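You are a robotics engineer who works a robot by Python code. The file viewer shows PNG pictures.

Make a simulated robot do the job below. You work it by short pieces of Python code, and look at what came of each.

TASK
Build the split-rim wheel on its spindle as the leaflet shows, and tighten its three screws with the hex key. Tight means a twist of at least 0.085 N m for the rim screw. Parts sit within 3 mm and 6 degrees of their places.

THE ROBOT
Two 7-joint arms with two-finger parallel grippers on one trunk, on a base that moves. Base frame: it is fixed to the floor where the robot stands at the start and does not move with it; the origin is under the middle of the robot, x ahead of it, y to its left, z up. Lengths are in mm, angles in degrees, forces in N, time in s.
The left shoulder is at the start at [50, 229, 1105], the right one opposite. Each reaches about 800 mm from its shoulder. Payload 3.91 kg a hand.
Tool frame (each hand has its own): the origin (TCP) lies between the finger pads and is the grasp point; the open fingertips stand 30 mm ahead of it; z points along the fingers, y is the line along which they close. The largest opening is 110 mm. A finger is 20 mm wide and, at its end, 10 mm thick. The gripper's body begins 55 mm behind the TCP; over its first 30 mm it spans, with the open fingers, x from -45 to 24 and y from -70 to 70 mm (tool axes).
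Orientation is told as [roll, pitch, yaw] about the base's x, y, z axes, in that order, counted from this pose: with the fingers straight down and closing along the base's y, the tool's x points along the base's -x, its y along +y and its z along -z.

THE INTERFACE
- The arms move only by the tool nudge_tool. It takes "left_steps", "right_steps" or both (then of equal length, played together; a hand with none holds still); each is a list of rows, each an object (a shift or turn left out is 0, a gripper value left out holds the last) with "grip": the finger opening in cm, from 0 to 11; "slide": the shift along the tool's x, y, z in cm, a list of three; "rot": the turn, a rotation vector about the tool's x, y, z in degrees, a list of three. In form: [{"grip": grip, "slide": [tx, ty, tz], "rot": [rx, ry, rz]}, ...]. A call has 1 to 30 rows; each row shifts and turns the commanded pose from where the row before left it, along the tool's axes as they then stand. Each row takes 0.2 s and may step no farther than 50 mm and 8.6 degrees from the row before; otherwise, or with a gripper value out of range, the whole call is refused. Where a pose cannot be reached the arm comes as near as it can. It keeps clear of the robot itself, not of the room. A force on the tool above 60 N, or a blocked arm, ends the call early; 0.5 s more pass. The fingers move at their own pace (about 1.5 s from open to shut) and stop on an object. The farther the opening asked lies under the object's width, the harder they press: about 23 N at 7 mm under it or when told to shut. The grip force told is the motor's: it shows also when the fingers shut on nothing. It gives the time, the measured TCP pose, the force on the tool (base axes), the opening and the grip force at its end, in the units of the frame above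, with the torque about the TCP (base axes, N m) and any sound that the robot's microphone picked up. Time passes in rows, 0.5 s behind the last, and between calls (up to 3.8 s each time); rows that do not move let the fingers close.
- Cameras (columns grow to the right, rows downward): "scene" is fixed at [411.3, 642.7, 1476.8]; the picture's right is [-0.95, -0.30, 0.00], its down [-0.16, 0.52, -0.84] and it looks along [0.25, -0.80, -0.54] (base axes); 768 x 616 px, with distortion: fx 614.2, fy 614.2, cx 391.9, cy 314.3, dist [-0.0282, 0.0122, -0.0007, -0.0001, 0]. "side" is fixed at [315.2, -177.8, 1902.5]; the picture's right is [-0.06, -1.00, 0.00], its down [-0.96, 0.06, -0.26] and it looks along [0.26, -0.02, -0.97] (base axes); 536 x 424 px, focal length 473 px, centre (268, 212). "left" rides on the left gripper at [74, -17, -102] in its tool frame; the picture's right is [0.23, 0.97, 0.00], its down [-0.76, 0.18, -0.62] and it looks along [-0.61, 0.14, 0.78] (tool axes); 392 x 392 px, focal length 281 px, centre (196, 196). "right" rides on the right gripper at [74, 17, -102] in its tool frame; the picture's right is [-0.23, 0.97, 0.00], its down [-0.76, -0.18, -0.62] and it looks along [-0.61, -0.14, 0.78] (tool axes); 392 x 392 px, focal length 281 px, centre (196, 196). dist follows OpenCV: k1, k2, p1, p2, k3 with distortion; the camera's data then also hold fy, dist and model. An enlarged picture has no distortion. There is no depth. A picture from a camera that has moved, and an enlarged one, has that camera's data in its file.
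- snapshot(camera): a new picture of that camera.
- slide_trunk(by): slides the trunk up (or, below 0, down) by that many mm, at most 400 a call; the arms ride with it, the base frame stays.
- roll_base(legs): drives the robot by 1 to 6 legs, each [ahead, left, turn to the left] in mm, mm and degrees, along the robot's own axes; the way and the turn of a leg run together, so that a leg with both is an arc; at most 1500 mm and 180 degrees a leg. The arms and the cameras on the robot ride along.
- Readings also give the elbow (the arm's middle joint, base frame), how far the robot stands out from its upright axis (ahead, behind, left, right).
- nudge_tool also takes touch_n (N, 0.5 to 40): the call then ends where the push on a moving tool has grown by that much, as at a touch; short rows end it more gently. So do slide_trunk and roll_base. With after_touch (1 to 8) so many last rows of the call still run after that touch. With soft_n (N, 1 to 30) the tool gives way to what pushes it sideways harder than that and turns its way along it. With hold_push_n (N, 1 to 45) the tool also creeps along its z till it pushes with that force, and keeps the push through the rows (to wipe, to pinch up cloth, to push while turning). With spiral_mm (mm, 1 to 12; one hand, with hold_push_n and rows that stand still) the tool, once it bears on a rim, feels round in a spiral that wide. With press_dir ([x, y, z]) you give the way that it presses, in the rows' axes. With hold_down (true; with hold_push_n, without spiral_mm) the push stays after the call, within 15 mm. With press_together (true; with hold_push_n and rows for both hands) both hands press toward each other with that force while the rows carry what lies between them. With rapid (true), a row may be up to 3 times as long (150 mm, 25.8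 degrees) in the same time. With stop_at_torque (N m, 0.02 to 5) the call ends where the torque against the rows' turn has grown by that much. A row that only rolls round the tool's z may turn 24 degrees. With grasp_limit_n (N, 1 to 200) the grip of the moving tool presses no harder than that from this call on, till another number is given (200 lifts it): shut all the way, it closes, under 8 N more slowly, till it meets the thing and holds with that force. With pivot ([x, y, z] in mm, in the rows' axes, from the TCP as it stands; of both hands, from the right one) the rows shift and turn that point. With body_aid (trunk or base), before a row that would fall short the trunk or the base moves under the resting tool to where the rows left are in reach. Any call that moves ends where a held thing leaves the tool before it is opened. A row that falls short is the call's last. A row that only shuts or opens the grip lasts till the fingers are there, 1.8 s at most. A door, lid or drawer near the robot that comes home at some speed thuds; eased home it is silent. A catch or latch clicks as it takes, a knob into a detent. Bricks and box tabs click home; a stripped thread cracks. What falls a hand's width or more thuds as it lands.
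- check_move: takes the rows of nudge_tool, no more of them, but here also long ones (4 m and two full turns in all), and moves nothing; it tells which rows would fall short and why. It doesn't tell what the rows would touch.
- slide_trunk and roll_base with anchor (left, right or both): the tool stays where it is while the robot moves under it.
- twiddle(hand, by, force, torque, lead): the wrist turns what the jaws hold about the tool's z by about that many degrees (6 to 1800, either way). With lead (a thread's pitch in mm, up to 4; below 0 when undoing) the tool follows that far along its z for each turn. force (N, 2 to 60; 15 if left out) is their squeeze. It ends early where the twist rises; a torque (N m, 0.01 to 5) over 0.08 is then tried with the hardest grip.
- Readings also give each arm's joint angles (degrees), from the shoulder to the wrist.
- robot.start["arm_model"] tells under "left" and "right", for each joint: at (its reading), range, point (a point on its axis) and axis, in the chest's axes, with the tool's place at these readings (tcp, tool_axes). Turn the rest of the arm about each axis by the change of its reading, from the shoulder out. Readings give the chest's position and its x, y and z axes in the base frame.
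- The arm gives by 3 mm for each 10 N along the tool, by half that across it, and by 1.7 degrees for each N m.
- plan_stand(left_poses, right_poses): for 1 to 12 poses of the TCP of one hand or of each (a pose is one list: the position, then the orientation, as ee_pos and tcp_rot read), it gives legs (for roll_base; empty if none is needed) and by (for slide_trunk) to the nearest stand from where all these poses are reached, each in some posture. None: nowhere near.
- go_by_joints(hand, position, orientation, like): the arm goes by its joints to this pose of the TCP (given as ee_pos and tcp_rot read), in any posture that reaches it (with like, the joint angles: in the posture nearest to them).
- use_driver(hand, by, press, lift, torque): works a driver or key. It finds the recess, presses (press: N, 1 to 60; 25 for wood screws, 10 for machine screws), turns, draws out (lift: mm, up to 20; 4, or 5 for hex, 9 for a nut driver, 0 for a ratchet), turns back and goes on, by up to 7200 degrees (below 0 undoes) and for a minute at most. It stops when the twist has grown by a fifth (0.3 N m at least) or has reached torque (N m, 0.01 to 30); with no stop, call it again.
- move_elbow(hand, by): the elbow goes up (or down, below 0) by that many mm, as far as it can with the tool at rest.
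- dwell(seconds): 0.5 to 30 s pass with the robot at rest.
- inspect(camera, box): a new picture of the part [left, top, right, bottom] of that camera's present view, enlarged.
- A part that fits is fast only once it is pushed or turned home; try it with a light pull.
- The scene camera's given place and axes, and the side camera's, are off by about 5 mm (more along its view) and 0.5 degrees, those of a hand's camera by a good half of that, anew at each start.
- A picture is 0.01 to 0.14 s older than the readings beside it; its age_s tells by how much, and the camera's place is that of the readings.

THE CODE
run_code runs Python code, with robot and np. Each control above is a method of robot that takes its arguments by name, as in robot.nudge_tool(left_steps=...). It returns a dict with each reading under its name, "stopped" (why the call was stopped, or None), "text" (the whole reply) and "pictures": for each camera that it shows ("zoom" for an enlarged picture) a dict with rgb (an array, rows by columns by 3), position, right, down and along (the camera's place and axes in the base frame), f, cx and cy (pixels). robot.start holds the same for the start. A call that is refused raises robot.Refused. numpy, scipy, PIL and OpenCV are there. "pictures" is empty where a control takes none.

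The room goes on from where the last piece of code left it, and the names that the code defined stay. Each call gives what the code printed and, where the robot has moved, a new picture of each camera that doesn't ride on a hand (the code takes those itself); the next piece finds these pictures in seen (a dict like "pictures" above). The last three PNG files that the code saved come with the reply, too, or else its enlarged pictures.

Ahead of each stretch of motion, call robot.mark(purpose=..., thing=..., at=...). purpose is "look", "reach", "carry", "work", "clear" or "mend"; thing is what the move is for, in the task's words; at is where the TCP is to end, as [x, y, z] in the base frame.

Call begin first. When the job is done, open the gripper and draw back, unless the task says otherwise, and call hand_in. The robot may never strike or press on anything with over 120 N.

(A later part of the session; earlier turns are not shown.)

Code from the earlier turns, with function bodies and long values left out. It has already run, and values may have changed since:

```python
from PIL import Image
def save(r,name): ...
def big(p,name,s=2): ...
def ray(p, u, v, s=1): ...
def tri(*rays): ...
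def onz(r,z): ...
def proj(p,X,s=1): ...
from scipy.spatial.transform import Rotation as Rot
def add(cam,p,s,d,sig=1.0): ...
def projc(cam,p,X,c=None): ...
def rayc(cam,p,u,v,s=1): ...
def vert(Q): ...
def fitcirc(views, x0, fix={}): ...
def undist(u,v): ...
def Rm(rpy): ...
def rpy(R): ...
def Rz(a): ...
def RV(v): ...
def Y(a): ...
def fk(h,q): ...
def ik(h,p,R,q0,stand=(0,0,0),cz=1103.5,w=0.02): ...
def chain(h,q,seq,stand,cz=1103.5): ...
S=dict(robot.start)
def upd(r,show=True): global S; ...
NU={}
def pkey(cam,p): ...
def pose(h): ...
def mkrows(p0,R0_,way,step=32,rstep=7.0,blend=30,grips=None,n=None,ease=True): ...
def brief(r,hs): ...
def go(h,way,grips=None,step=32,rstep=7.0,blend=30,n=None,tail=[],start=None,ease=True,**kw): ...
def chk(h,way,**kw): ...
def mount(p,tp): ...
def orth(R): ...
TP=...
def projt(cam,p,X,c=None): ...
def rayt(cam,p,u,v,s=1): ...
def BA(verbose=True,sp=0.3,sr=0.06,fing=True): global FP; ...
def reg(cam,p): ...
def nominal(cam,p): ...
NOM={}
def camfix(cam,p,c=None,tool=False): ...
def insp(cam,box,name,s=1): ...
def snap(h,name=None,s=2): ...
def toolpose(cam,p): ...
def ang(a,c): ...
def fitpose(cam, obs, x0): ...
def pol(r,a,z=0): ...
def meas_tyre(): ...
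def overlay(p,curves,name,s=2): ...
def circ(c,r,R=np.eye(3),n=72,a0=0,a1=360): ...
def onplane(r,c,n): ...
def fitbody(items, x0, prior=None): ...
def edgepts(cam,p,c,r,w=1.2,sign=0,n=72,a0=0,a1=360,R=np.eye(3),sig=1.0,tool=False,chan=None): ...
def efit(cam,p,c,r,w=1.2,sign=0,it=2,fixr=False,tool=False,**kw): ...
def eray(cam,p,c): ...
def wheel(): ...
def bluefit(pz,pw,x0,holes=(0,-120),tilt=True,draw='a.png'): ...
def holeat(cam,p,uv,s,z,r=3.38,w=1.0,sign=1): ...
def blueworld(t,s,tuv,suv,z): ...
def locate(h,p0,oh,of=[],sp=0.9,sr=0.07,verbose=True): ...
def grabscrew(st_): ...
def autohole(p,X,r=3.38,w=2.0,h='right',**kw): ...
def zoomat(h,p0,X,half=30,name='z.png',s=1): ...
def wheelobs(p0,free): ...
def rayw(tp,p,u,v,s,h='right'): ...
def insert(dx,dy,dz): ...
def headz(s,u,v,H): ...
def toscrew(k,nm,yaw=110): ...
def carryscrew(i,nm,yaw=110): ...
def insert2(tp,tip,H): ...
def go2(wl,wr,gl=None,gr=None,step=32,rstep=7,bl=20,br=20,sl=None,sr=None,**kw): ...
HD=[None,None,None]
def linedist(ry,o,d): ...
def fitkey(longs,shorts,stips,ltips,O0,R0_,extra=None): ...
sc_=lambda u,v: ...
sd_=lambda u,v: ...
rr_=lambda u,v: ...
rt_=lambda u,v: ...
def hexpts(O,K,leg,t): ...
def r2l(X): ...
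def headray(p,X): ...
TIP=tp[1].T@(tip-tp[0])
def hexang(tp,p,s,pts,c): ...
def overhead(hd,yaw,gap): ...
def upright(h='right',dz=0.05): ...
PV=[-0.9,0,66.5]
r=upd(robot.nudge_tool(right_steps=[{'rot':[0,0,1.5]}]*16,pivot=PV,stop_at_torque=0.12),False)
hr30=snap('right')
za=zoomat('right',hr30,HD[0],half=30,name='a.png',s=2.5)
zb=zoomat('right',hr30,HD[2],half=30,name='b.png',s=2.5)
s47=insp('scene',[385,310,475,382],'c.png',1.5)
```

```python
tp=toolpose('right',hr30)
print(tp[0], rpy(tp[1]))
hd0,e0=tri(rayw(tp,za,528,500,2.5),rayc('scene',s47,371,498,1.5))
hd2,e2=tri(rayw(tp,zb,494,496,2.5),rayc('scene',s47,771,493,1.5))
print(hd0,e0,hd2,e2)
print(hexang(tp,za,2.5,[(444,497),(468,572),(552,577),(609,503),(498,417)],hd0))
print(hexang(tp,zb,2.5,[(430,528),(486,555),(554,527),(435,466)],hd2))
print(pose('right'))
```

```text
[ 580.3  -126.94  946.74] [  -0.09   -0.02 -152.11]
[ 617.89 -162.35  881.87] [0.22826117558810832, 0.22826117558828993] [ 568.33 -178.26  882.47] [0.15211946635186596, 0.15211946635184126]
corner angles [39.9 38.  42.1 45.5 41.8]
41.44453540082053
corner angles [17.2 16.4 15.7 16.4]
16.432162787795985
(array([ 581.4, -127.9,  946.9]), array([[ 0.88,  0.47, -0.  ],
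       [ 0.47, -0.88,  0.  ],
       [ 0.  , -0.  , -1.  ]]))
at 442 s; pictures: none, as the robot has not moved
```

```python
s48=insp('scene',[360,280,500,392],'s48.png',1.3)
print(robot.start['arm_model']['right']['joints'][6] if 'joints' in robot.start['arm_model']['right'] else robot.start['arm_model']['right'])
print({k:v for k,v in S.items() if 'right' in k and k!='pictures'})
```

```text
{'at': [-7.9, 123.76, 27.49, 112.45, -52.57, 91.6, -146.32], 'range': [[-66.0, 170.0], [-23.0, 147.0], [-147.0, 147.0], [2.0, 144.0], [-164.0, 164.0], [-115.0, 115.0], [-172.0, 172.0]], 'point': [[50.0, -164.6, 0.0], [50.0, -229.0, 0.0], [57.1, -306.3, 51.2], [92.3, -481.6, 175.8], [180.7, -441.8, 190.7], [350.3, -328.6, 196.5], [350.3, -328.6, 141.5]], 'axis': [[0.0, -1.0, 0.0], [-0.9905, 0.0, 0.1374], [0.0764, -0.8314, 0.5505], [-0.3558, 0.493, 0.7939], [0.8316, 0.5546, 0.0284], [-0.5548, 0.832, 0.0002], [0.0003, 0.0005, -1.0]], 'slides': [False, False, False, False, False, False, False], 'tcp': [350.4, -328.5, 6.5], 'tool_axes': [[-1.0, -0.0003, -0.0003], [-0.0003, 1.0, 0.0005], [0.0003, 0.0005, -1.0]]}
{'right_ee_pos': [581.4, -127.9, 946.9], 'right_tcp_rot': [-0.1, 0.0, -152.1], 'right_contact_force': [1.1, -0.3, -0.6], 'right_torque': [0.04, -0.01, 0.02], 'right_grip_width': 4.4, 'right_gripper_force': 23.3, 'right_joint angles': [88.3, 12.9, -82.3, 104.9, -89.7, 97.4, 54.0], 'right_elbow': [520.7, -420.1, 1098.4], 'right_mean force': [-0.04, -0.83, -0.25], "right joints allow a turn about the tool's z of": [110.0, -220.0], 'stopped in row 6 (right hand)': 'the torque grew by the amount asked; the commanded pose is now the measured one', 'stopped in row 7 (right hand)': "the force on the tool changed by as much as was asked; the commanded pose now lies on the row's line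, as far along as the tool got", 'stopped in row 10 (right hand)': "the force on the tool changed by as much as was asked; the commanded pose now lies on the row's line, as far along as the tool got", 'stopped in row 11 (right hand)': "the force on the tool changed by as much as was asked; the commanded pose now lies on the row's line, as far along as the tool got"}
at 442 s; pictures: s48.png
```

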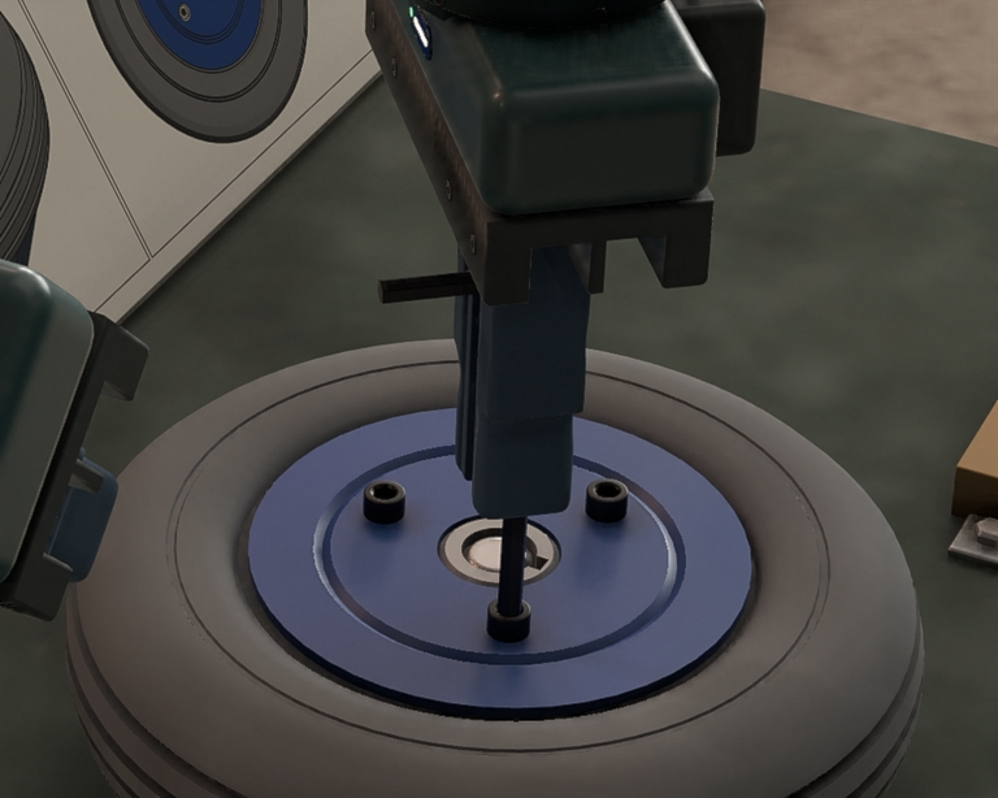

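```python
HD[0]=np.array([617.9,-162.0,882.3]); HD[2]=hd2.copy()
yaw0=-138.6
tgt=overhead(HD[0],yaw0,5)
robot.mark(purpose='carry',thing='hex key to the far rim screw',at=[float(x) for x in tgt])
p0,R0=tp
r1=mkrows(p0,R0,[(p0+[0,0,9],None)],n=2,ease=False)
r2=mkrows(p0+[0,0,9],R0,[(p0+[4,-4,15],None),(tgt+[-4,4,5],yaw0),(tgt,yaw0)],step=16,blend=6)
r=upd(robot.nudge_tool(right_steps=r1+r2),False); brief(r,['right'])
hr31=snap('right')
zc=insp('right',[160,85,230,155],'zc.png',2.5)
s49=insp('scene',[385,310,475,382],'s49.png',1.5)
tp=toolpose('right',hr31); print(tp[0],rpy(tp[1]), tp[0]+tp[1]@TIP)
```

```text
clock: 447.5
right_ee_pos: [617.6, -161.7, 954.7]
right_tcp_rot: [0.1, 0.0, 69.4]
right_contact_force: [0.4, -0.5, 0.4]
right_torque: [0.02, -0.02, 0.01]
right_grip_width: 4.4
right_gripper_force: 22.4
right_joint angles: [125.7, 8.5, -123.8, 99.6, -55.0, 61.9, 171.9]
right_elbow: [470.8, -387.0, 1277.2]
right joints allow a turn about the tool's z of: [20.0, -350.0]
[ 671.37 -180.04  954.85] [  0.03  -0.11 145.38] [ 672.16 -180.17  886.63]
at 447 s; pictures: scene, side, zc.png, s49.png
```

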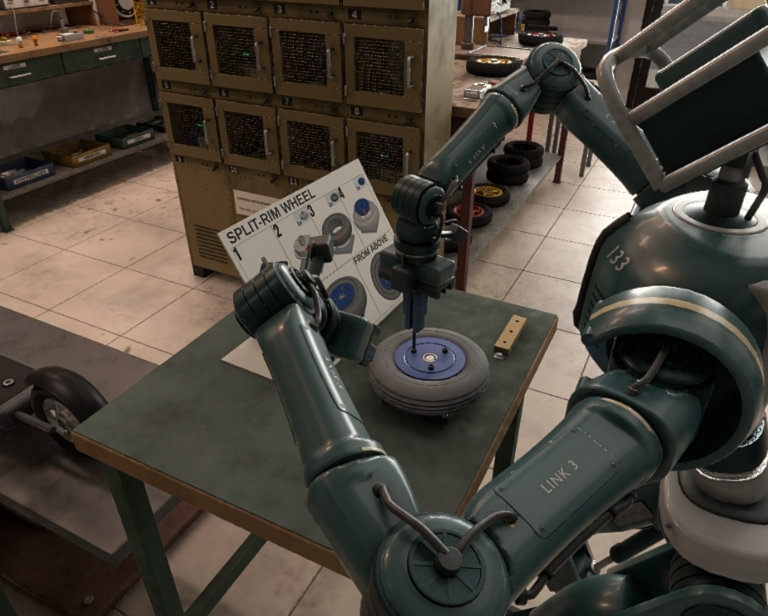

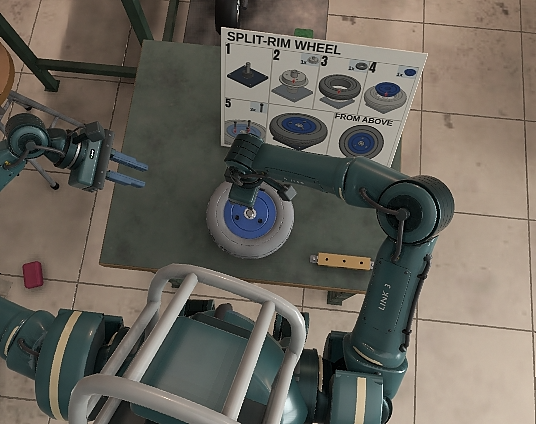

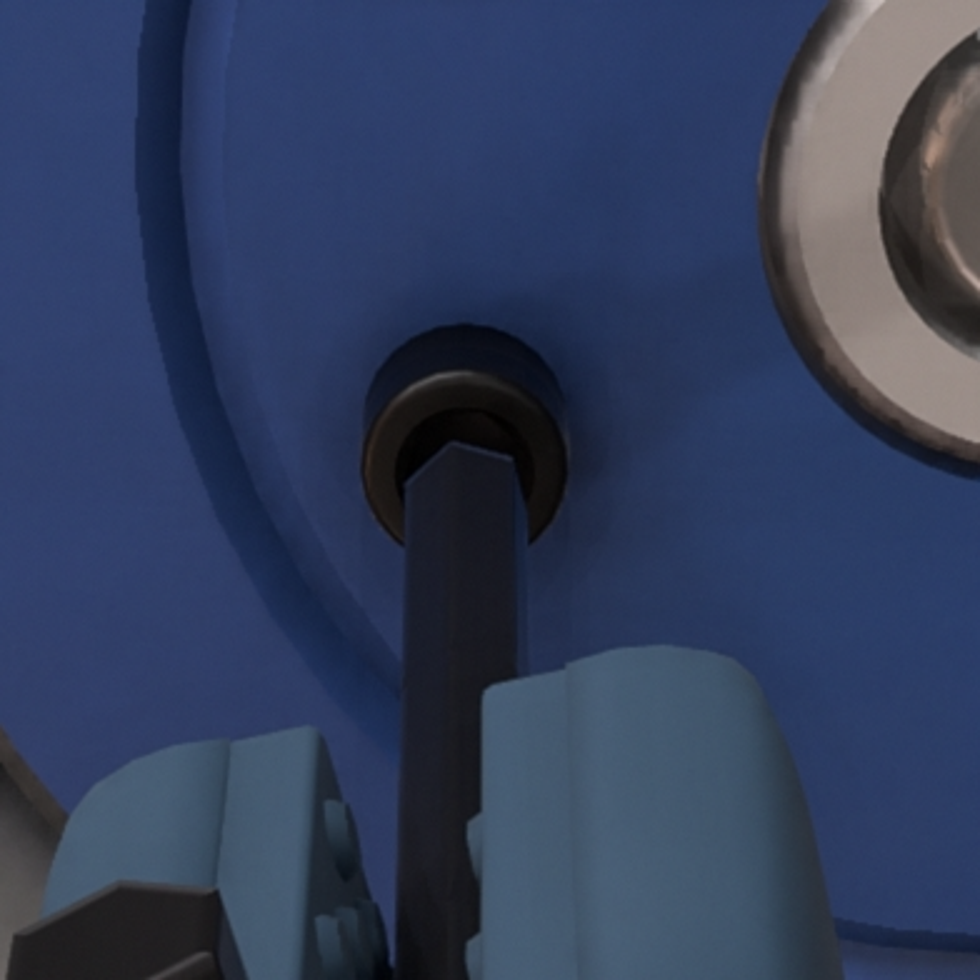

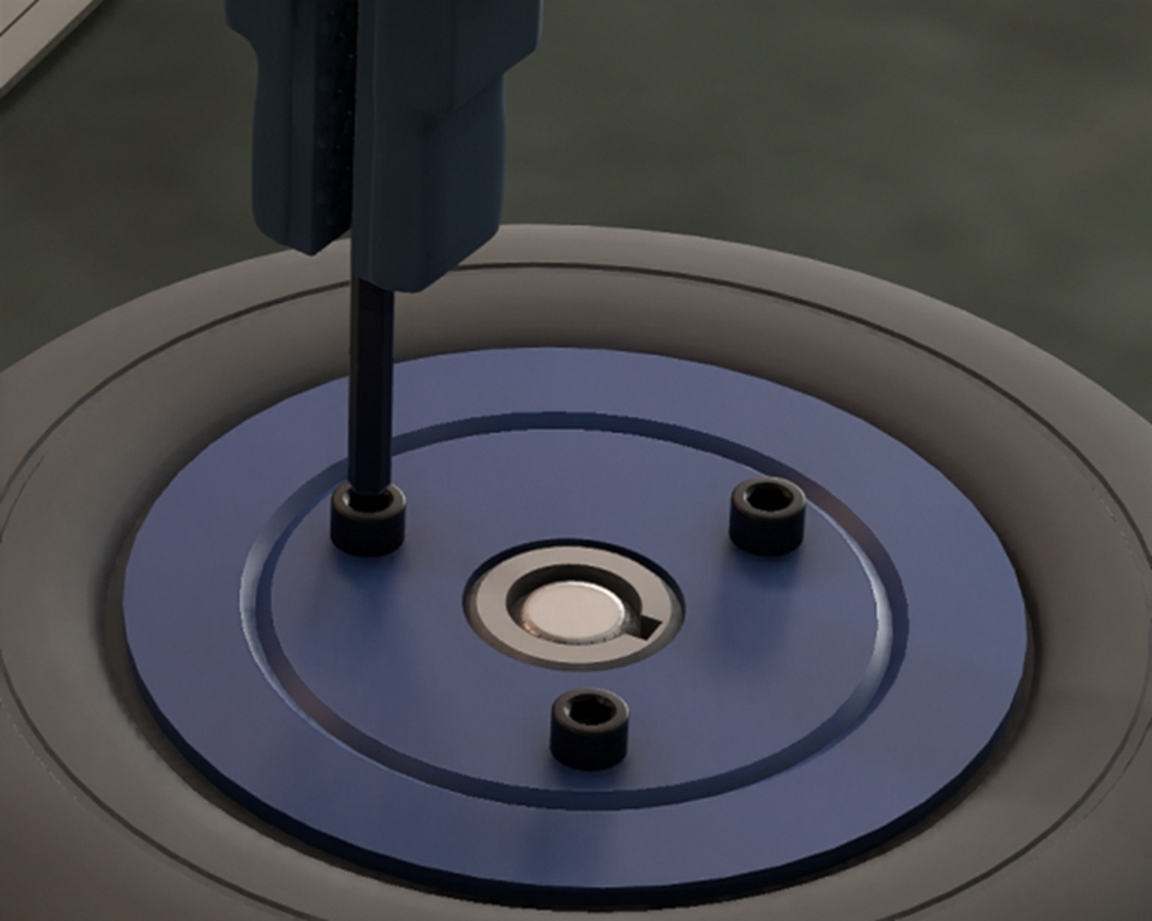

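```python
R0=np.diag([-1.,1,-1])
print(Y(0), rpy(Y(30)))
print([k for k in NU][-5:] if 'NU' in globals() else None)
```

```text
[[-1.  0.  0.]
 [ 0.  1.  0.]
 [ 0.  0. -1.]] [ 0.  0. 30.]
[('right', np.float64(275.4), np.float64(-310.6), np.float64(1212.3)), ('right', np.float64(432.5), np.float64(-435.5), np.float64(1213.7)), ('left', np.float64(656.9), np.float64(-15.1), np.float64(1016.7)), ('left', np.float64(584.6), np.float64(-232.1), np.float64(1044.4)), ('right', np.float64(672.8), np.float64(-330.5), np.float64(1022.3))]
at 447 s; pictures: none, as the robot has not moved
```

```python
TP.pop(pkey('right',zc),None); TP.pop(pkey('right',hr31),None)
hr31=snap('right','hr31.png',2.5)
zc=insp('right',[160,85,230,155],'zc.png',2.5)
from PIL import ImageEnhance
im=Image.open('zc.png'); a_=np.asarray(im).astype(float); Image.fromarray(np.clip(255*(a_/255)**0.6,0,255).astype('uint8')).save('zc.png')
s50=insp('scene',[400,335,430,359],'s50.png',1.3)
im=Image.open('s50.png'); a_=np.asarray(im).astype(float); Image.fromarray(np.clip(255*(a_/255)**0.6,0,255).astype('uint8')).save('s50.png')
tp=toolpose('right',hr31); print(tp[0],rpy(tp[1]), tp[0]+tp[1]@TIP)
print('tip predicted in zc',projt('right',zc,TIP)*2.5, 'in s50', projc('scene',s50,tp[0]+tp[1]@TIP)*1.3, 'head',projc('scene',s50,HD[0])*1.3)
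```

```text
[ 671.37 -180.04  954.85] [-0.07  0.09 -6.73] [ 672.16 -180.17  886.63]
tip predicted in zc [474.64 530.93] in s50 [-80.75 165.4 ] head [476.7  438.12]
at 447 s; pictures: hr31.png, zc.png, s50.png
```

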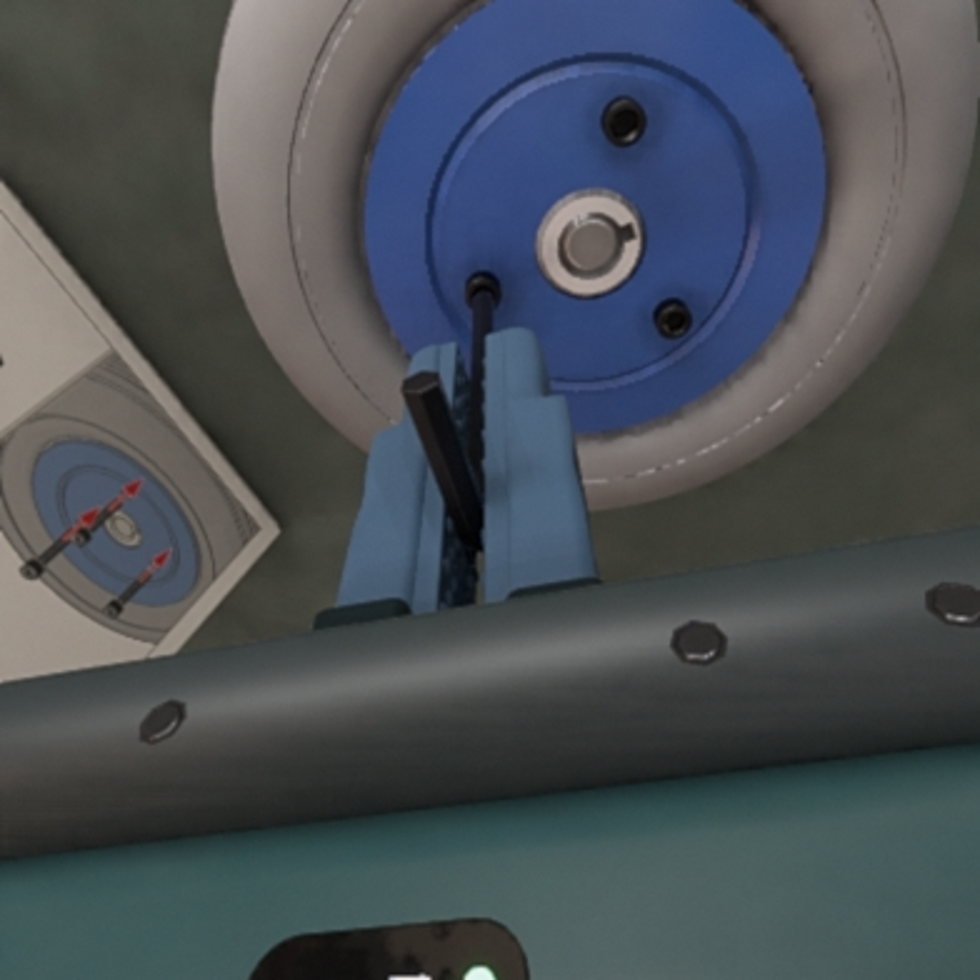

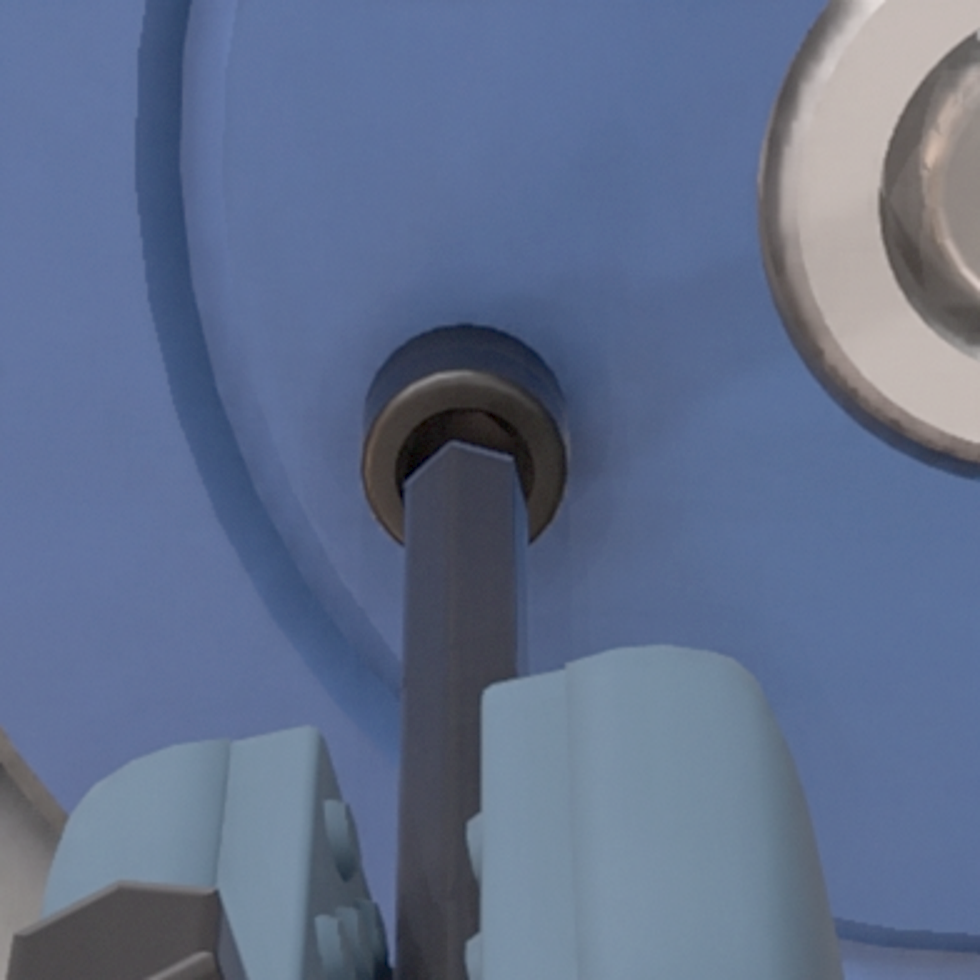

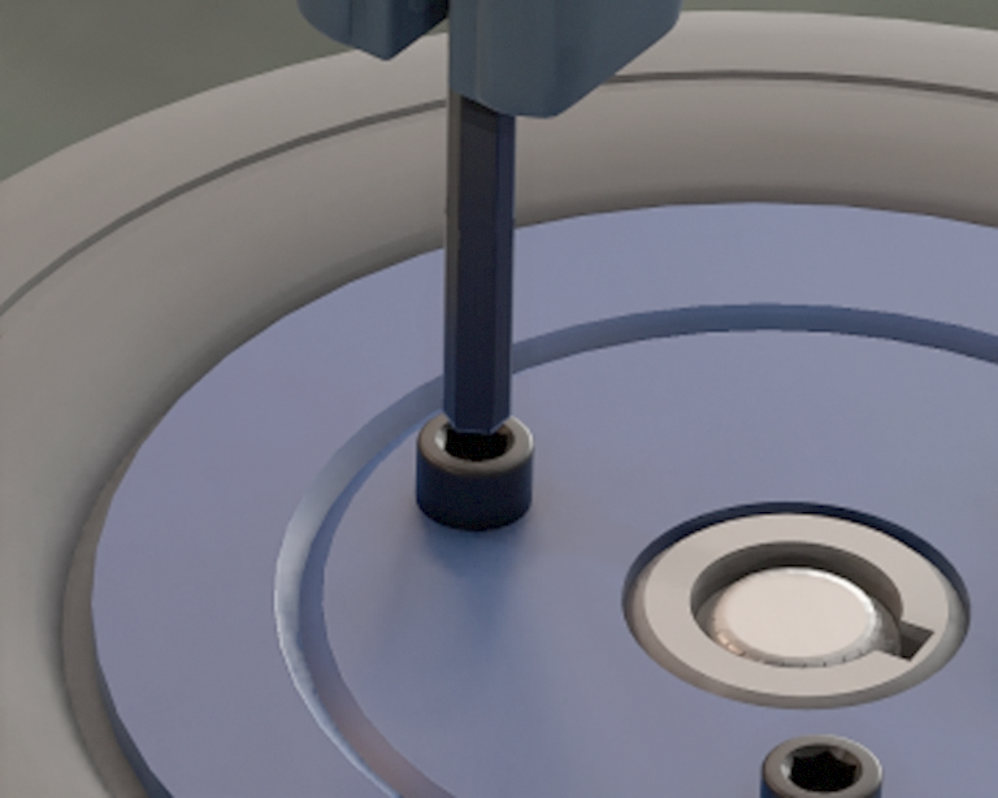

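```python
print(TP[pkey('right',hr31)][0],rpy(TP[pkey('right',hr31)][1]), pkey('right',hr31))
```

```text
[ 617.6 -161.7  954.7] [ 0.1  0.  69.4] ('right', np.float64(574.7), np.float64(-222.6), np.float64(1057.2))
at 447 s; pictures: none, as the robot has not moved
```

```python
NOM.pop(pkey('right',hr31),None)
tp=toolpose('right',hr31); print(tp[0],rpy(tp[1]))
hd,e=tri(rayw(tp,zc,466,466,2.5),rayc('scene',s50,475,441,1.3)); print('head',hd,e)
tipw,e=tri(rayw(tp,zc,466.5,501,2.5),rayc('scene',s50,477,414,1.3)); print('tip',tipw,e,'rel',tipw-hd,'tool',tp[1].T@(tipw-tp[0]))
# key line in the tool frame
for u,v in [(466.5,501),(463,660),(461,900)]:
    o,d=rayt('right',zc,u,v,2.5); t=(0-o[1])/d[1]; print(o+t*d)
# short leg end
o,d=rayt('right',hr31,422,383,2.5); print(o,d,[o+ (z-o[2])/d[2]*d for z in (-27,-25,-23,-21)])
o,d=rayt('right',hr30,422,383,2.5)
big(hr30,'hr30.png',2.5)
```

```text
[ 617.2  -160.56  954.95] [ 0.06 -0.   69.32]
head [ 617.36 -160.95  882.63] [0.3757259894838236, 0.37572598948356006]
tip [ 617.36 -160.64  885.67] [0.19467091343403878, 0.1946709134342731] rel [0.   0.31 3.04] tool [ 0.02 -0.25 69.27]
[ 0.41  0.   68.6 ]
[ 0.66  0.   51.82]
[ 0.47  0.   31.54]
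[  74.29   18.78 -103.27] [-0.47 -0.21  0.86] [array([ 32.84,   0.57, -27.  ]), array([ 31.75,   0.09, -25.  ]), array([ 30.67,  -0.38, -23.  ]), array([ 29.58,  -0.86, -21.  ])]
at 447 s; pictures: hr30.png
```

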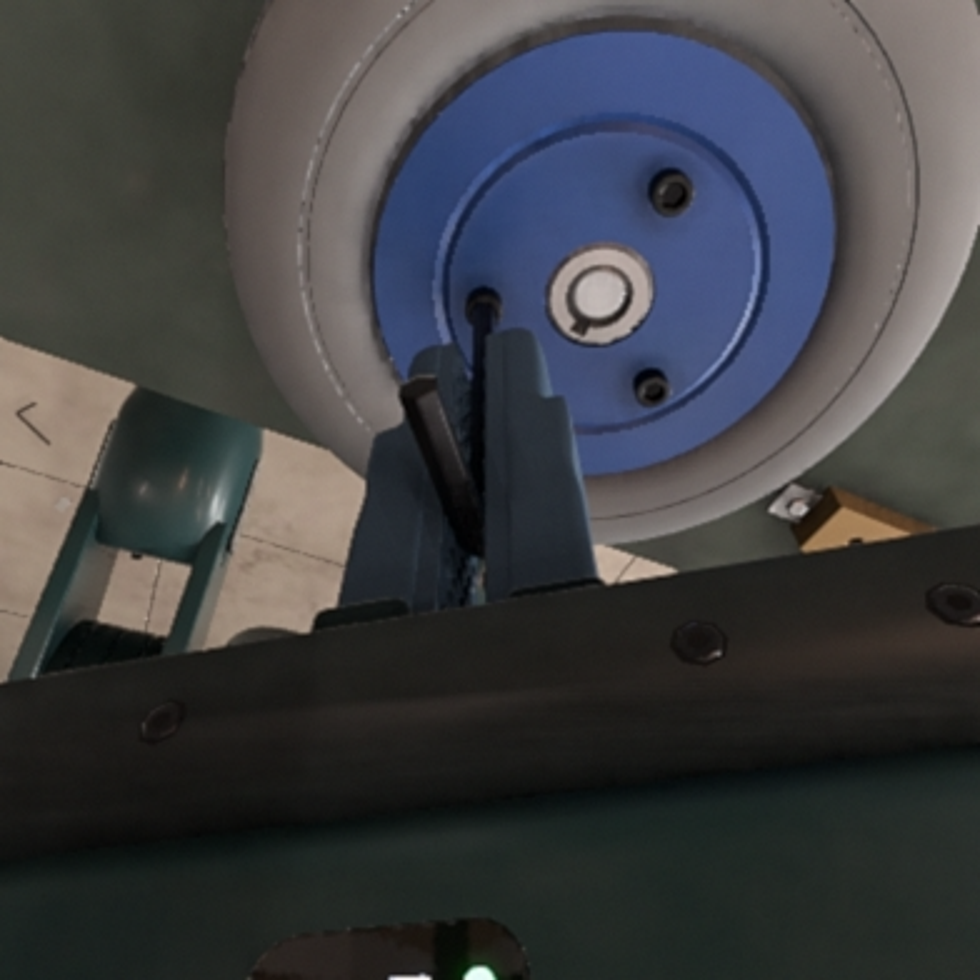

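```python
TIP=np.array([0.2,-0.1,69.0]); HD[0]=np.array([617.4,-160.9,882.6]); PV=[0.2,0,67.3]
yaw0=161.4
tgt=tp[0]+(HD[0]+[0,0,5.5]-tipw)-(Y(yaw0)-tp[1])@TIP
print(tgt)
robot.mark(purpose='mend',thing='hex key over the far rim screw: turn the wrist back from its limit',at=[float(x) for x in tgt])
dz=float((tp[0][2]-tgt[2])/10); dxy=tp[1].T@(tgt-tp[0])/10
angs=[-10,-20,-22,-20,-14,-6]
# first row lifts the tip, the others only roll
rows=[{'slide':[float(x) for x in dxy],'rot':[0,0,-4]}]+[{'rot':[0,0,float(a)]} for a in [-14,-22,-22,-20,-10]]
print(robot.check_move(right_steps=rows)['text'])
r=upd(robot.nudge_tool(right_steps=rows),False); brief(r,['right'])
def gam(n,g=0.6):
    a_=np.asarray(Image.open(n)).astype(float); Image.fromarray(np.clip(255*(a_/255)**g,0,255).astype('uint8')).save(n)
hr32=snap('right')
zc=insp('right',[160,85,230,155],'zc.png',2.5); gam('zc.png')
s51=insp('scene',[400,335,430,359],'s51.png',1.3); gam('s51.png')
tp=toolpose('right',hr32); print(tp[0],rpy(tp[1]), tp[0]+tp[1]@TIP)
```

```text
[ 616.97 -161.05  957.37]
every row is in reach
clock: 449.1
right_ee_pos: [619.1, -163.0, 957.8]
right_tcp_rot: [0.0, -0.2, 161.4]
right_contact_force: [-0.3, 0.4, -0.4]
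right_torque: [0.03, -0.01, 0.01]
right_grip_width: 4.4
right_gripper_force: 22.7
right_joint angles: [114.9, 14.0, -111.0, 99.1, -67.4, 73.1, 85.9]
right_elbow: [492.6, -420.9, 1227.9]
right joints allow a turn about the tool's z of: [120.0, -260.0]
[ 619.03 -162.41  956.57] [  0.06  -0.16 161.36] [ 619.04 -162.39  887.57]
at 449 s; pictures: scene, side, zc.png, s51.png
```

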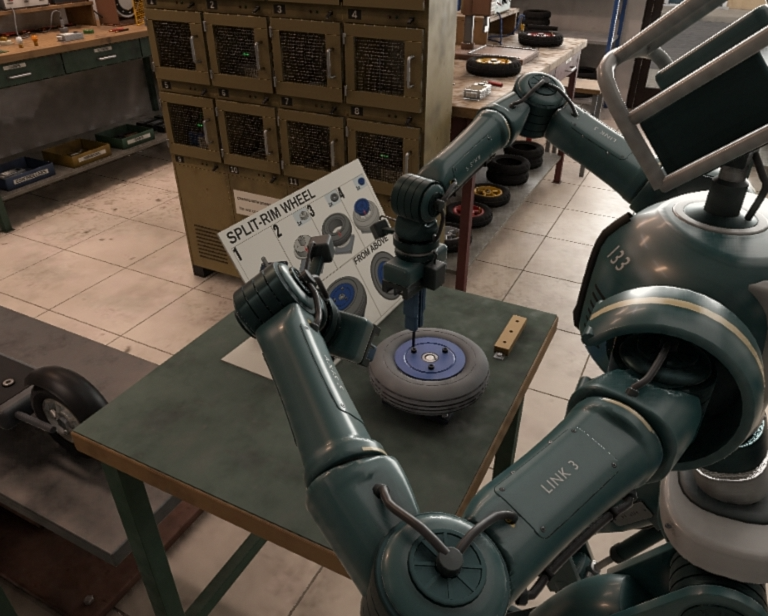

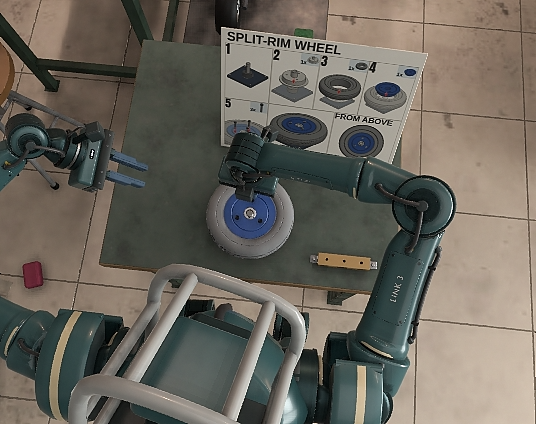

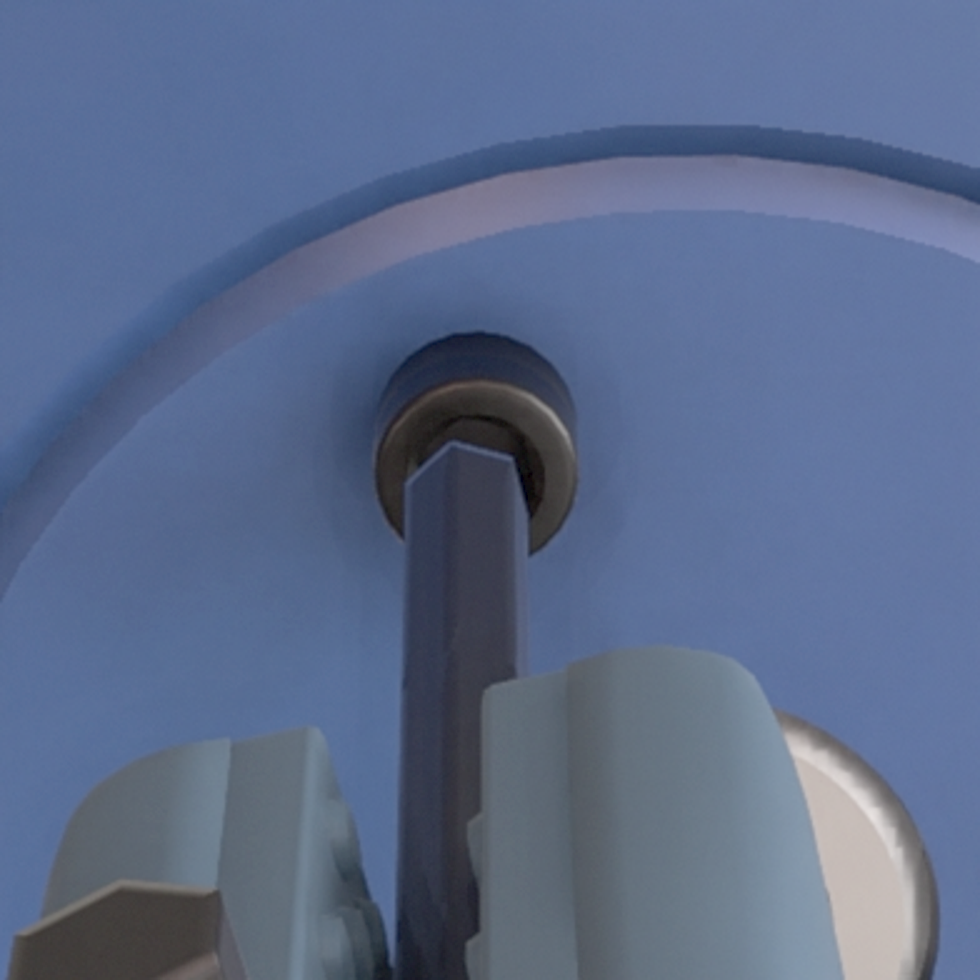

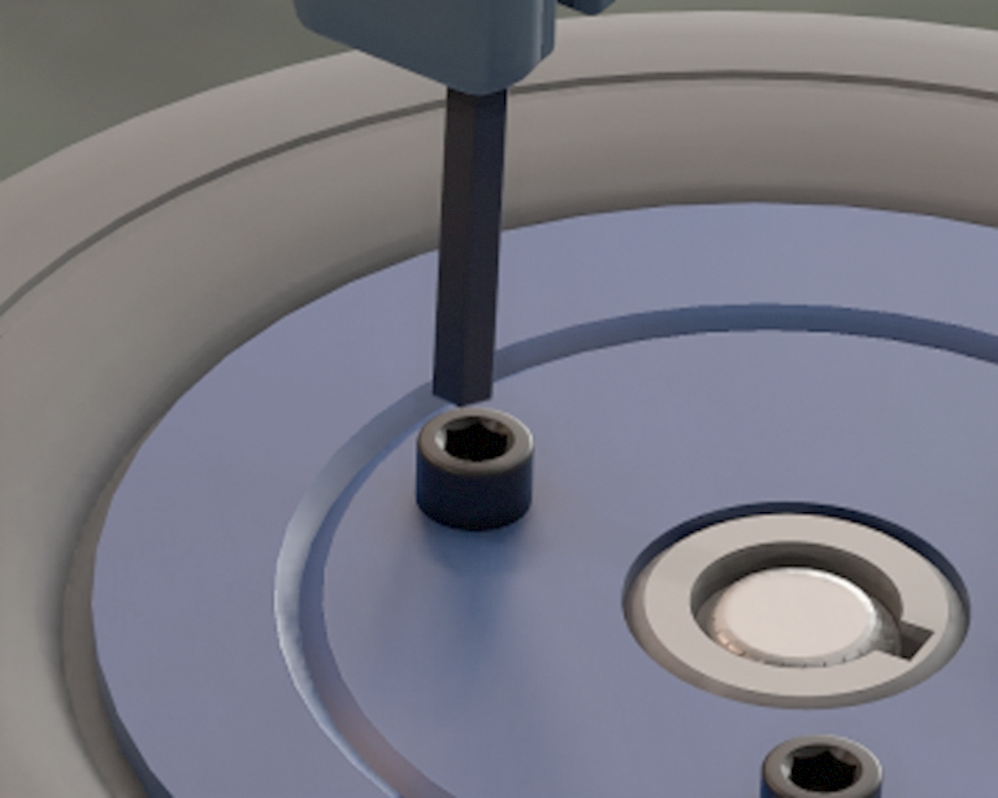

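```python
hd,e=tri(rayw(tp,zc,476,474,2.5),rayc('scene',s51,475,441,1.3)); print('head',hd,e)
tipw,e=tri(rayw(tp,zc,466.5,501,2.5),rayc('scene',s51,462,387,1.3)); print('tip',tipw,e,'rel',tipw-hd,'tool',tp[1].T@(tipw-tp[0]))
```

```text
head [ 617.93 -162.15  881.88] [0.10442016285273067, 0.10442016285280009]
tip [ 619.09 -162.26  887.1 ] [0.22358649741016115, 0.2235864974102362] rel [ 1.17 -0.11  5.22] tool [ 0.21 -0.24 69.47]
at 449 s; pictures: none, as the robot has not moved
```

```python
robot.mark(purpose='work',thing='tighten the far rim screw with the hex key',at=[617.9,-162.1,947.0])
r=upd(robot.use_driver(hand='right',by=360,press=10,lift=5,torque=0.15),False)
print(r['stopped']); print(r['text'][:600]); brief(r,['right'])
hr33=snap('right')
zc=insp('right',[160,85,230,155],'zc.png',2.5); gam('zc.png')
s52=insp('scene',[400,335,430,359],'s52.png',1.3); gam('s52.png')
```

```text
the bit has found no recess
clock: 511.7
left_ee_pos: [641.7, 65.1, 1040.8]
left_tcp_rot: [-0.1, 45.1, 79.8]
left_contact_force: [1.4, 0.1, 0.0]
left_mean force: [-0.02, -0.02, -0.07]
left_torque: [0.0, 0.01, -0.01]
left_grip_width: 23.5
left_gripper_force: 0.0
left_joint angles: [89.4, 74.3, -76.6, 112.7, -49.9, 73.2, -53.0]
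left_elbow: [457.7, 403.3, 1110.2]
right_ee_pos: [618.7, -162.2, 951.8]
right_tcp_rot: [0.3, 1.5, -77.5]
right_contact_force: [0.2, -0.9, 0.3]
right_mean force: [-0.05, -0.18, 3.4]
right_torque: [-0.02, 0.0, -0.02]
right_grip_width: 4.4
right_gripper_force: 23.5
right_joint angles: [97.6, 18.2, -92.
STOPPED the bit has found no recess
clock: 511.7
right_ee_pos: [618.7, -162.2, 951.8]
right_tcp_rot: [0.3, 1.5, -77.5]
right_contact_force: [0.2, -0.9, 0.3]
right_mean force: [-0.05, -0.18, 3.4]
right_torque: [-0.02, 0.0, -0.02]
right_grip_width: 4.4
right_gripper_force: 23.5
right_joint angles: [97.6, 18.2, -92.4, 99.9, -82.4, 87.3, -30.9]
right_elbow: [503.5, -445.5, 1147.7]
turned: 0.0
stopped: the bit has found no recess
at 512 s; pictures: scene, side, zc.png, s52.png
```

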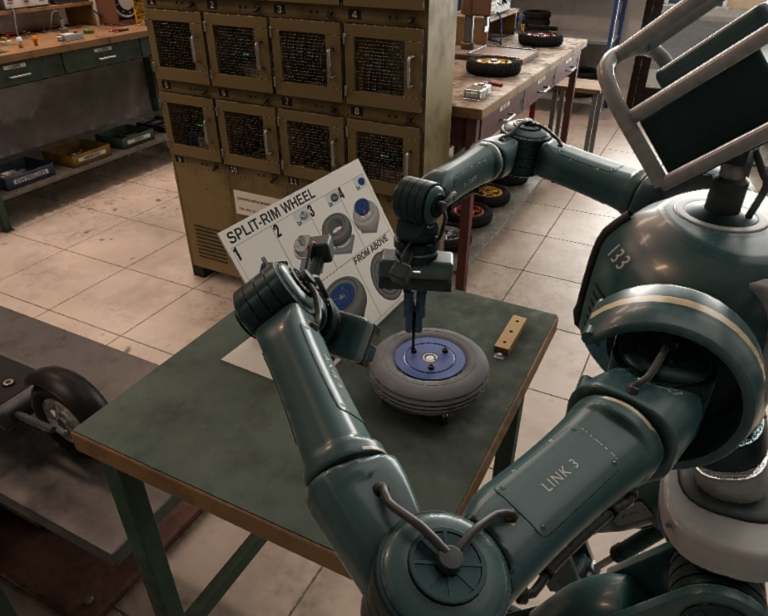

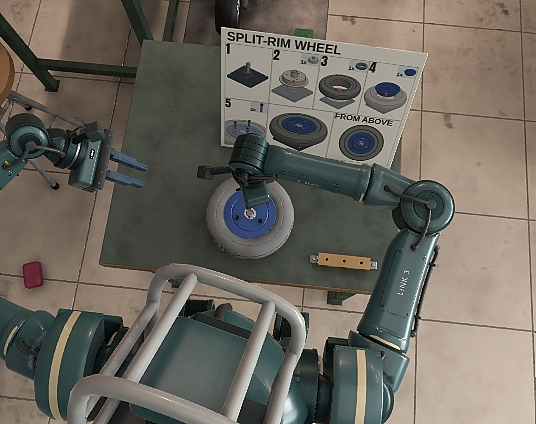

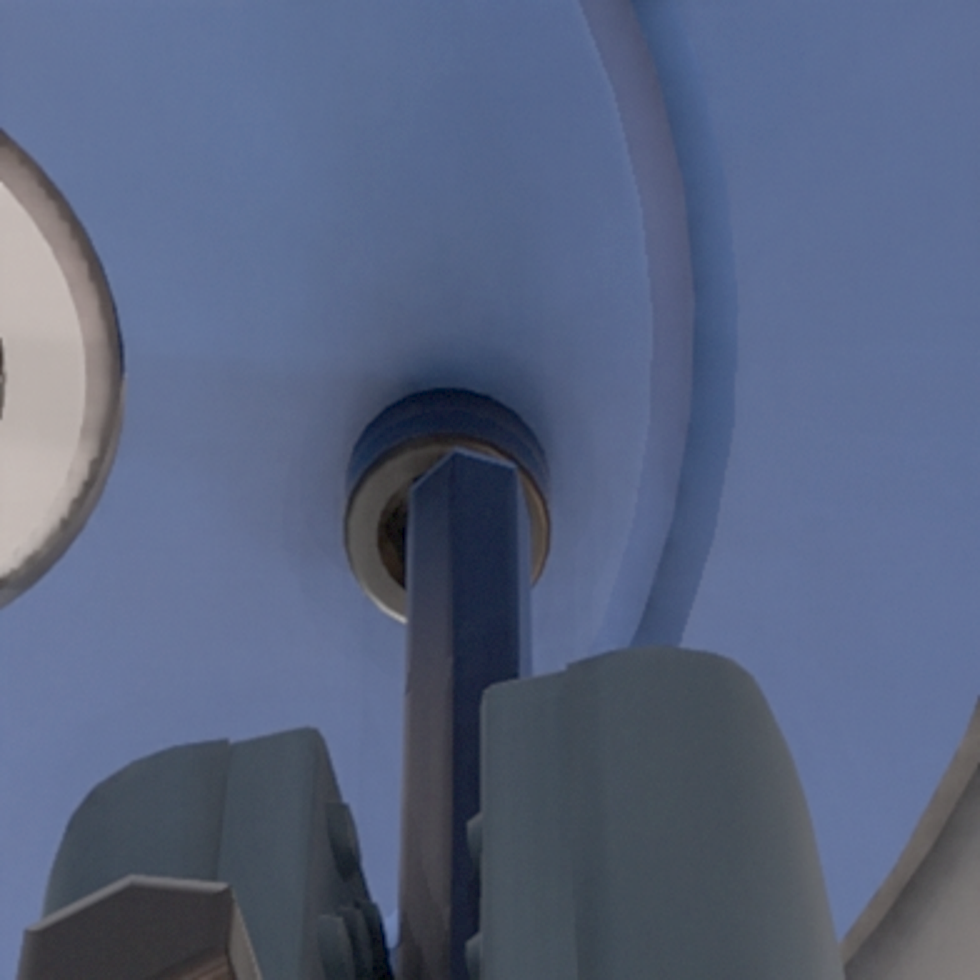

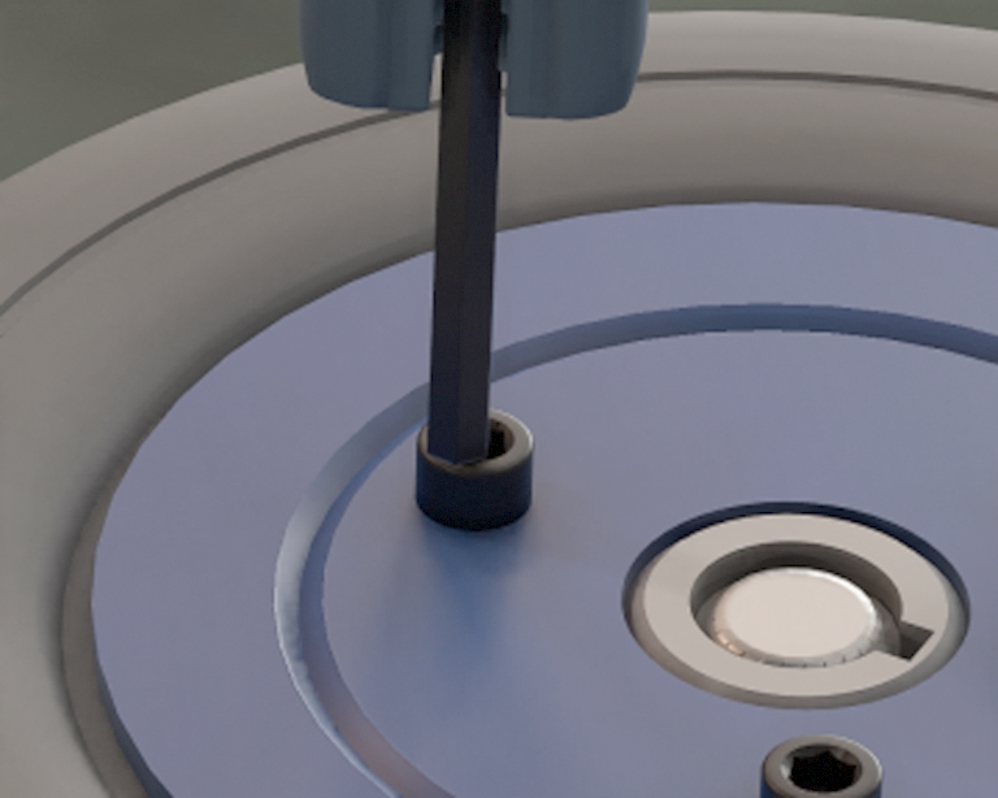

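```python
tp=toolpose('right',hr33); print(tp[0],rpy(tp[1]))
hd,e=tri(rayw(tp,zc,447,531,2.5),rayc('scene',s52,475,441,1.3)); print('head',hd,e)
tipw,e=tri(rayw(tp,zc,470,508,2.5),rayc('scene',s52,459,446,1.3)); print('tip',tipw,e,'rel',tipw-hd,'tool',tp[1].T@(tipw-tp[0]))
C=[onz(rayw(tp,zc,u,v,2.5),tipw[2]) for u,v in [(412,488),(457,452),(517,465)]]
print('key edge dirs mod 60',[ang(C[i+1],C[i])%60 for i in range(2)],[np.linalg.norm(C[i+1]-C[i]) for i in range(2)])
print('key corners',[ang(c,tipw)%60 for c in C])
im=Image.open('s51.png').crop((400,390,560,500)).resize((960,660),Image.BICUBIC); 
d_=ImageDraw.Draw(im)
for k in range(6):
    X=hd+2.9*np.array([np.cos(np.radians(41.4+60*k)),np.sin(np.radians(41.4+60*k)),0])+[0,0,-0.3]
    u,v=(projc('scene',s51,X)*1.3-[400,390])*6; d_.ellipse([u-3,v-3,u+3,v+3],fill=(255,0,0))
im.save('t1.png')
big(za,'za.png',2.5); gam('za.png')
```

```text
[ 618.57 -161.42  952.08] [  0.3    1.48 -77.55]
head [ 617.61 -160.91  882.79] [0.10885347825732888, 0.10885347825710832]
tip [ 618.69 -159.8   882.8 ] [0.09876217403517222, 0.09876217403497246] rel [1.08 1.1  0.01] tool [-0.24  0.1  69.29]
key edge dirs mod 60 [np.float64(38.702059823833466), np.float64(46.50907842155052)] [np.float64(2.713450074954356), np.float64(2.8303050095293325)]
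key corners [np.float64(40.711555592158874), np.float64(43.48701391909343), np.float64(43.424672102488216)]
Traceback (most recent call last):
  File "code100", line 8, in <module>
    d_=ImageDraw.Draw(im)
       ^^^^^^^^^
NameError: name 'ImageDraw' is not defined
at 512 s; pictures: none, as the robot has not moved
```

```python
from PIL import ImageDraw
im=Image.open('s51.png').crop((400,390,560,500)).resize((960,660),Image.BICUBIC); 
d_=ImageDraw.Draw(im)
for k in range(6):
    X=hd+2.9*np.array([np.cos(np.radians(41.4+60*k)),np.sin(np.radians(41.4+60*k)),0])+[0,0,-0.5]
    u,v=(projc('scene',s51,X)*1.3-[400,390])*6; d_.ellipse([u-3,v-3,u+3,v+3],fill=(255,0,0))
im.save('t1.png')
big(za,'za.png',2.5); gam('za.png')
```

```text
at 512 s; pictures: t1.png, za.png
```

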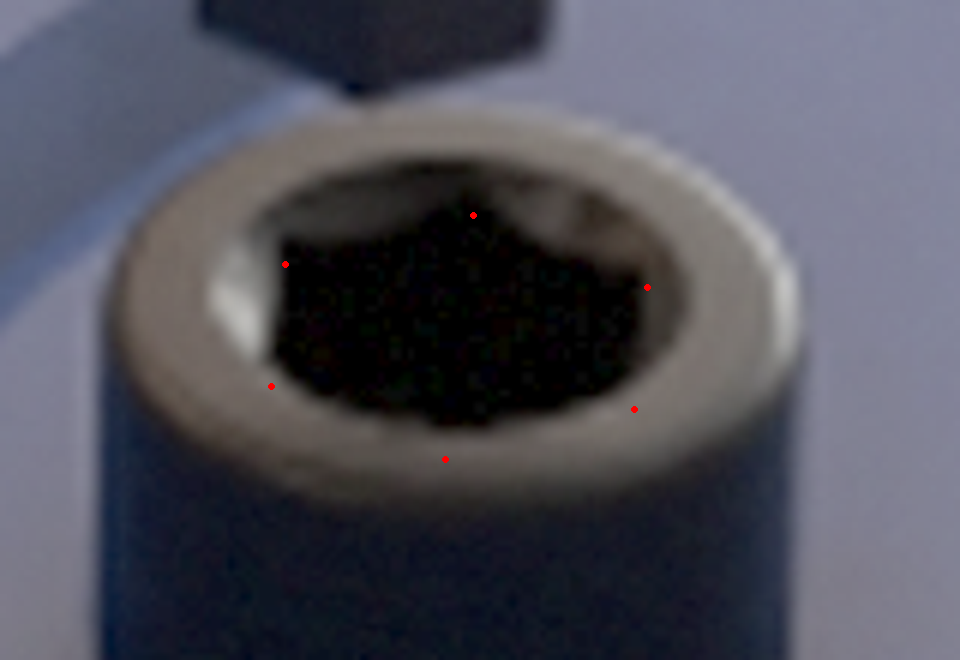

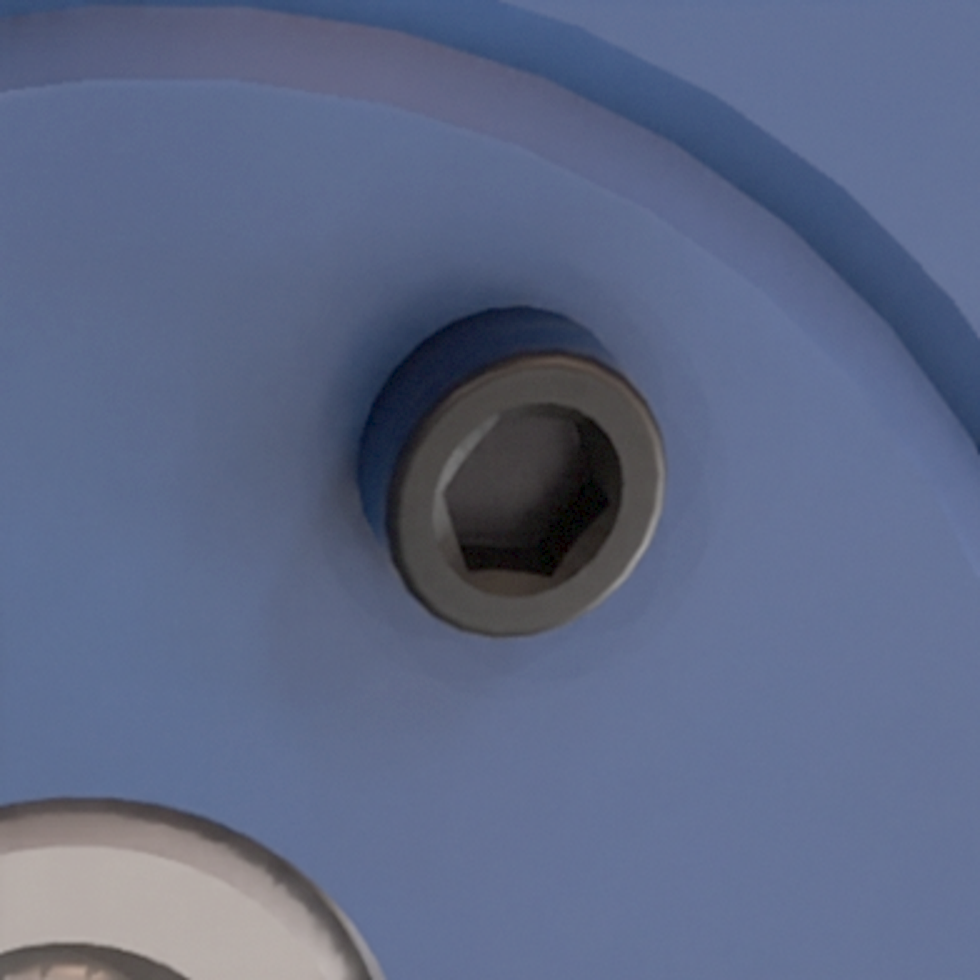

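```python
TIP=np.array([-0.1,0.0,69.3]); PV=[0,0,67.5]
yaw0=-78.3
tgt=tp[0]+(hd+[0,0,2.8]-tipw)-(Y(yaw0)-tp[1])@TIP
robot.mark(purpose='mend',thing='centre the hex key on the far rim screw',at=[float(x) for x in tgt])
rows=mkrows(tp[0],tp[1],[(tp[0]+[0,0,2.2],None)],n=1)+mkrows(tp[0]+[0,0,2.2],tp[1],[(tgt,yaw0)],n=2)
r=upd(robot.nudge_tool(right_steps=rows),False); brief(r,['right'])
hr34=snap('right')
zc=insp('right',[160,85,230,155],'zc.png',2.5); gam('zc.png')
s53=insp('scene',[400,335,430,359],'s53.png',1.3); gam('s53.png')
tp=toolpose('right',hr34); print(tp[0],rpy(tp[1]), tp[0]+tp[1]@TIP)
```

```text
clock: 512.5
right_ee_pos: [619.5, -160.7, 954.4]
right_tcp_rot: [-0.2, 0.2, -78.2]
right_contact_force: [0.4, 0.5, 0.5]
right_torque: [0.02, -0.01, 0.01]
right_grip_width: 4.4
right_gripper_force: 22.6
right_joint angles: [98.2, 17.2, -92.7, 99.3, -82.1, 88.4, -30.0]
right_elbow: [509.5, -442.1, 1151.4]
right joints allow a turn about the tool's z of: [240.0, -140.0]
[ 618.67 -160.43  953.77] [ -0.2    0.22 -78.2 ] [ 618.4  -160.32  884.47]
at 513 s; pictures: scene, side, zc.png, s53.png
```

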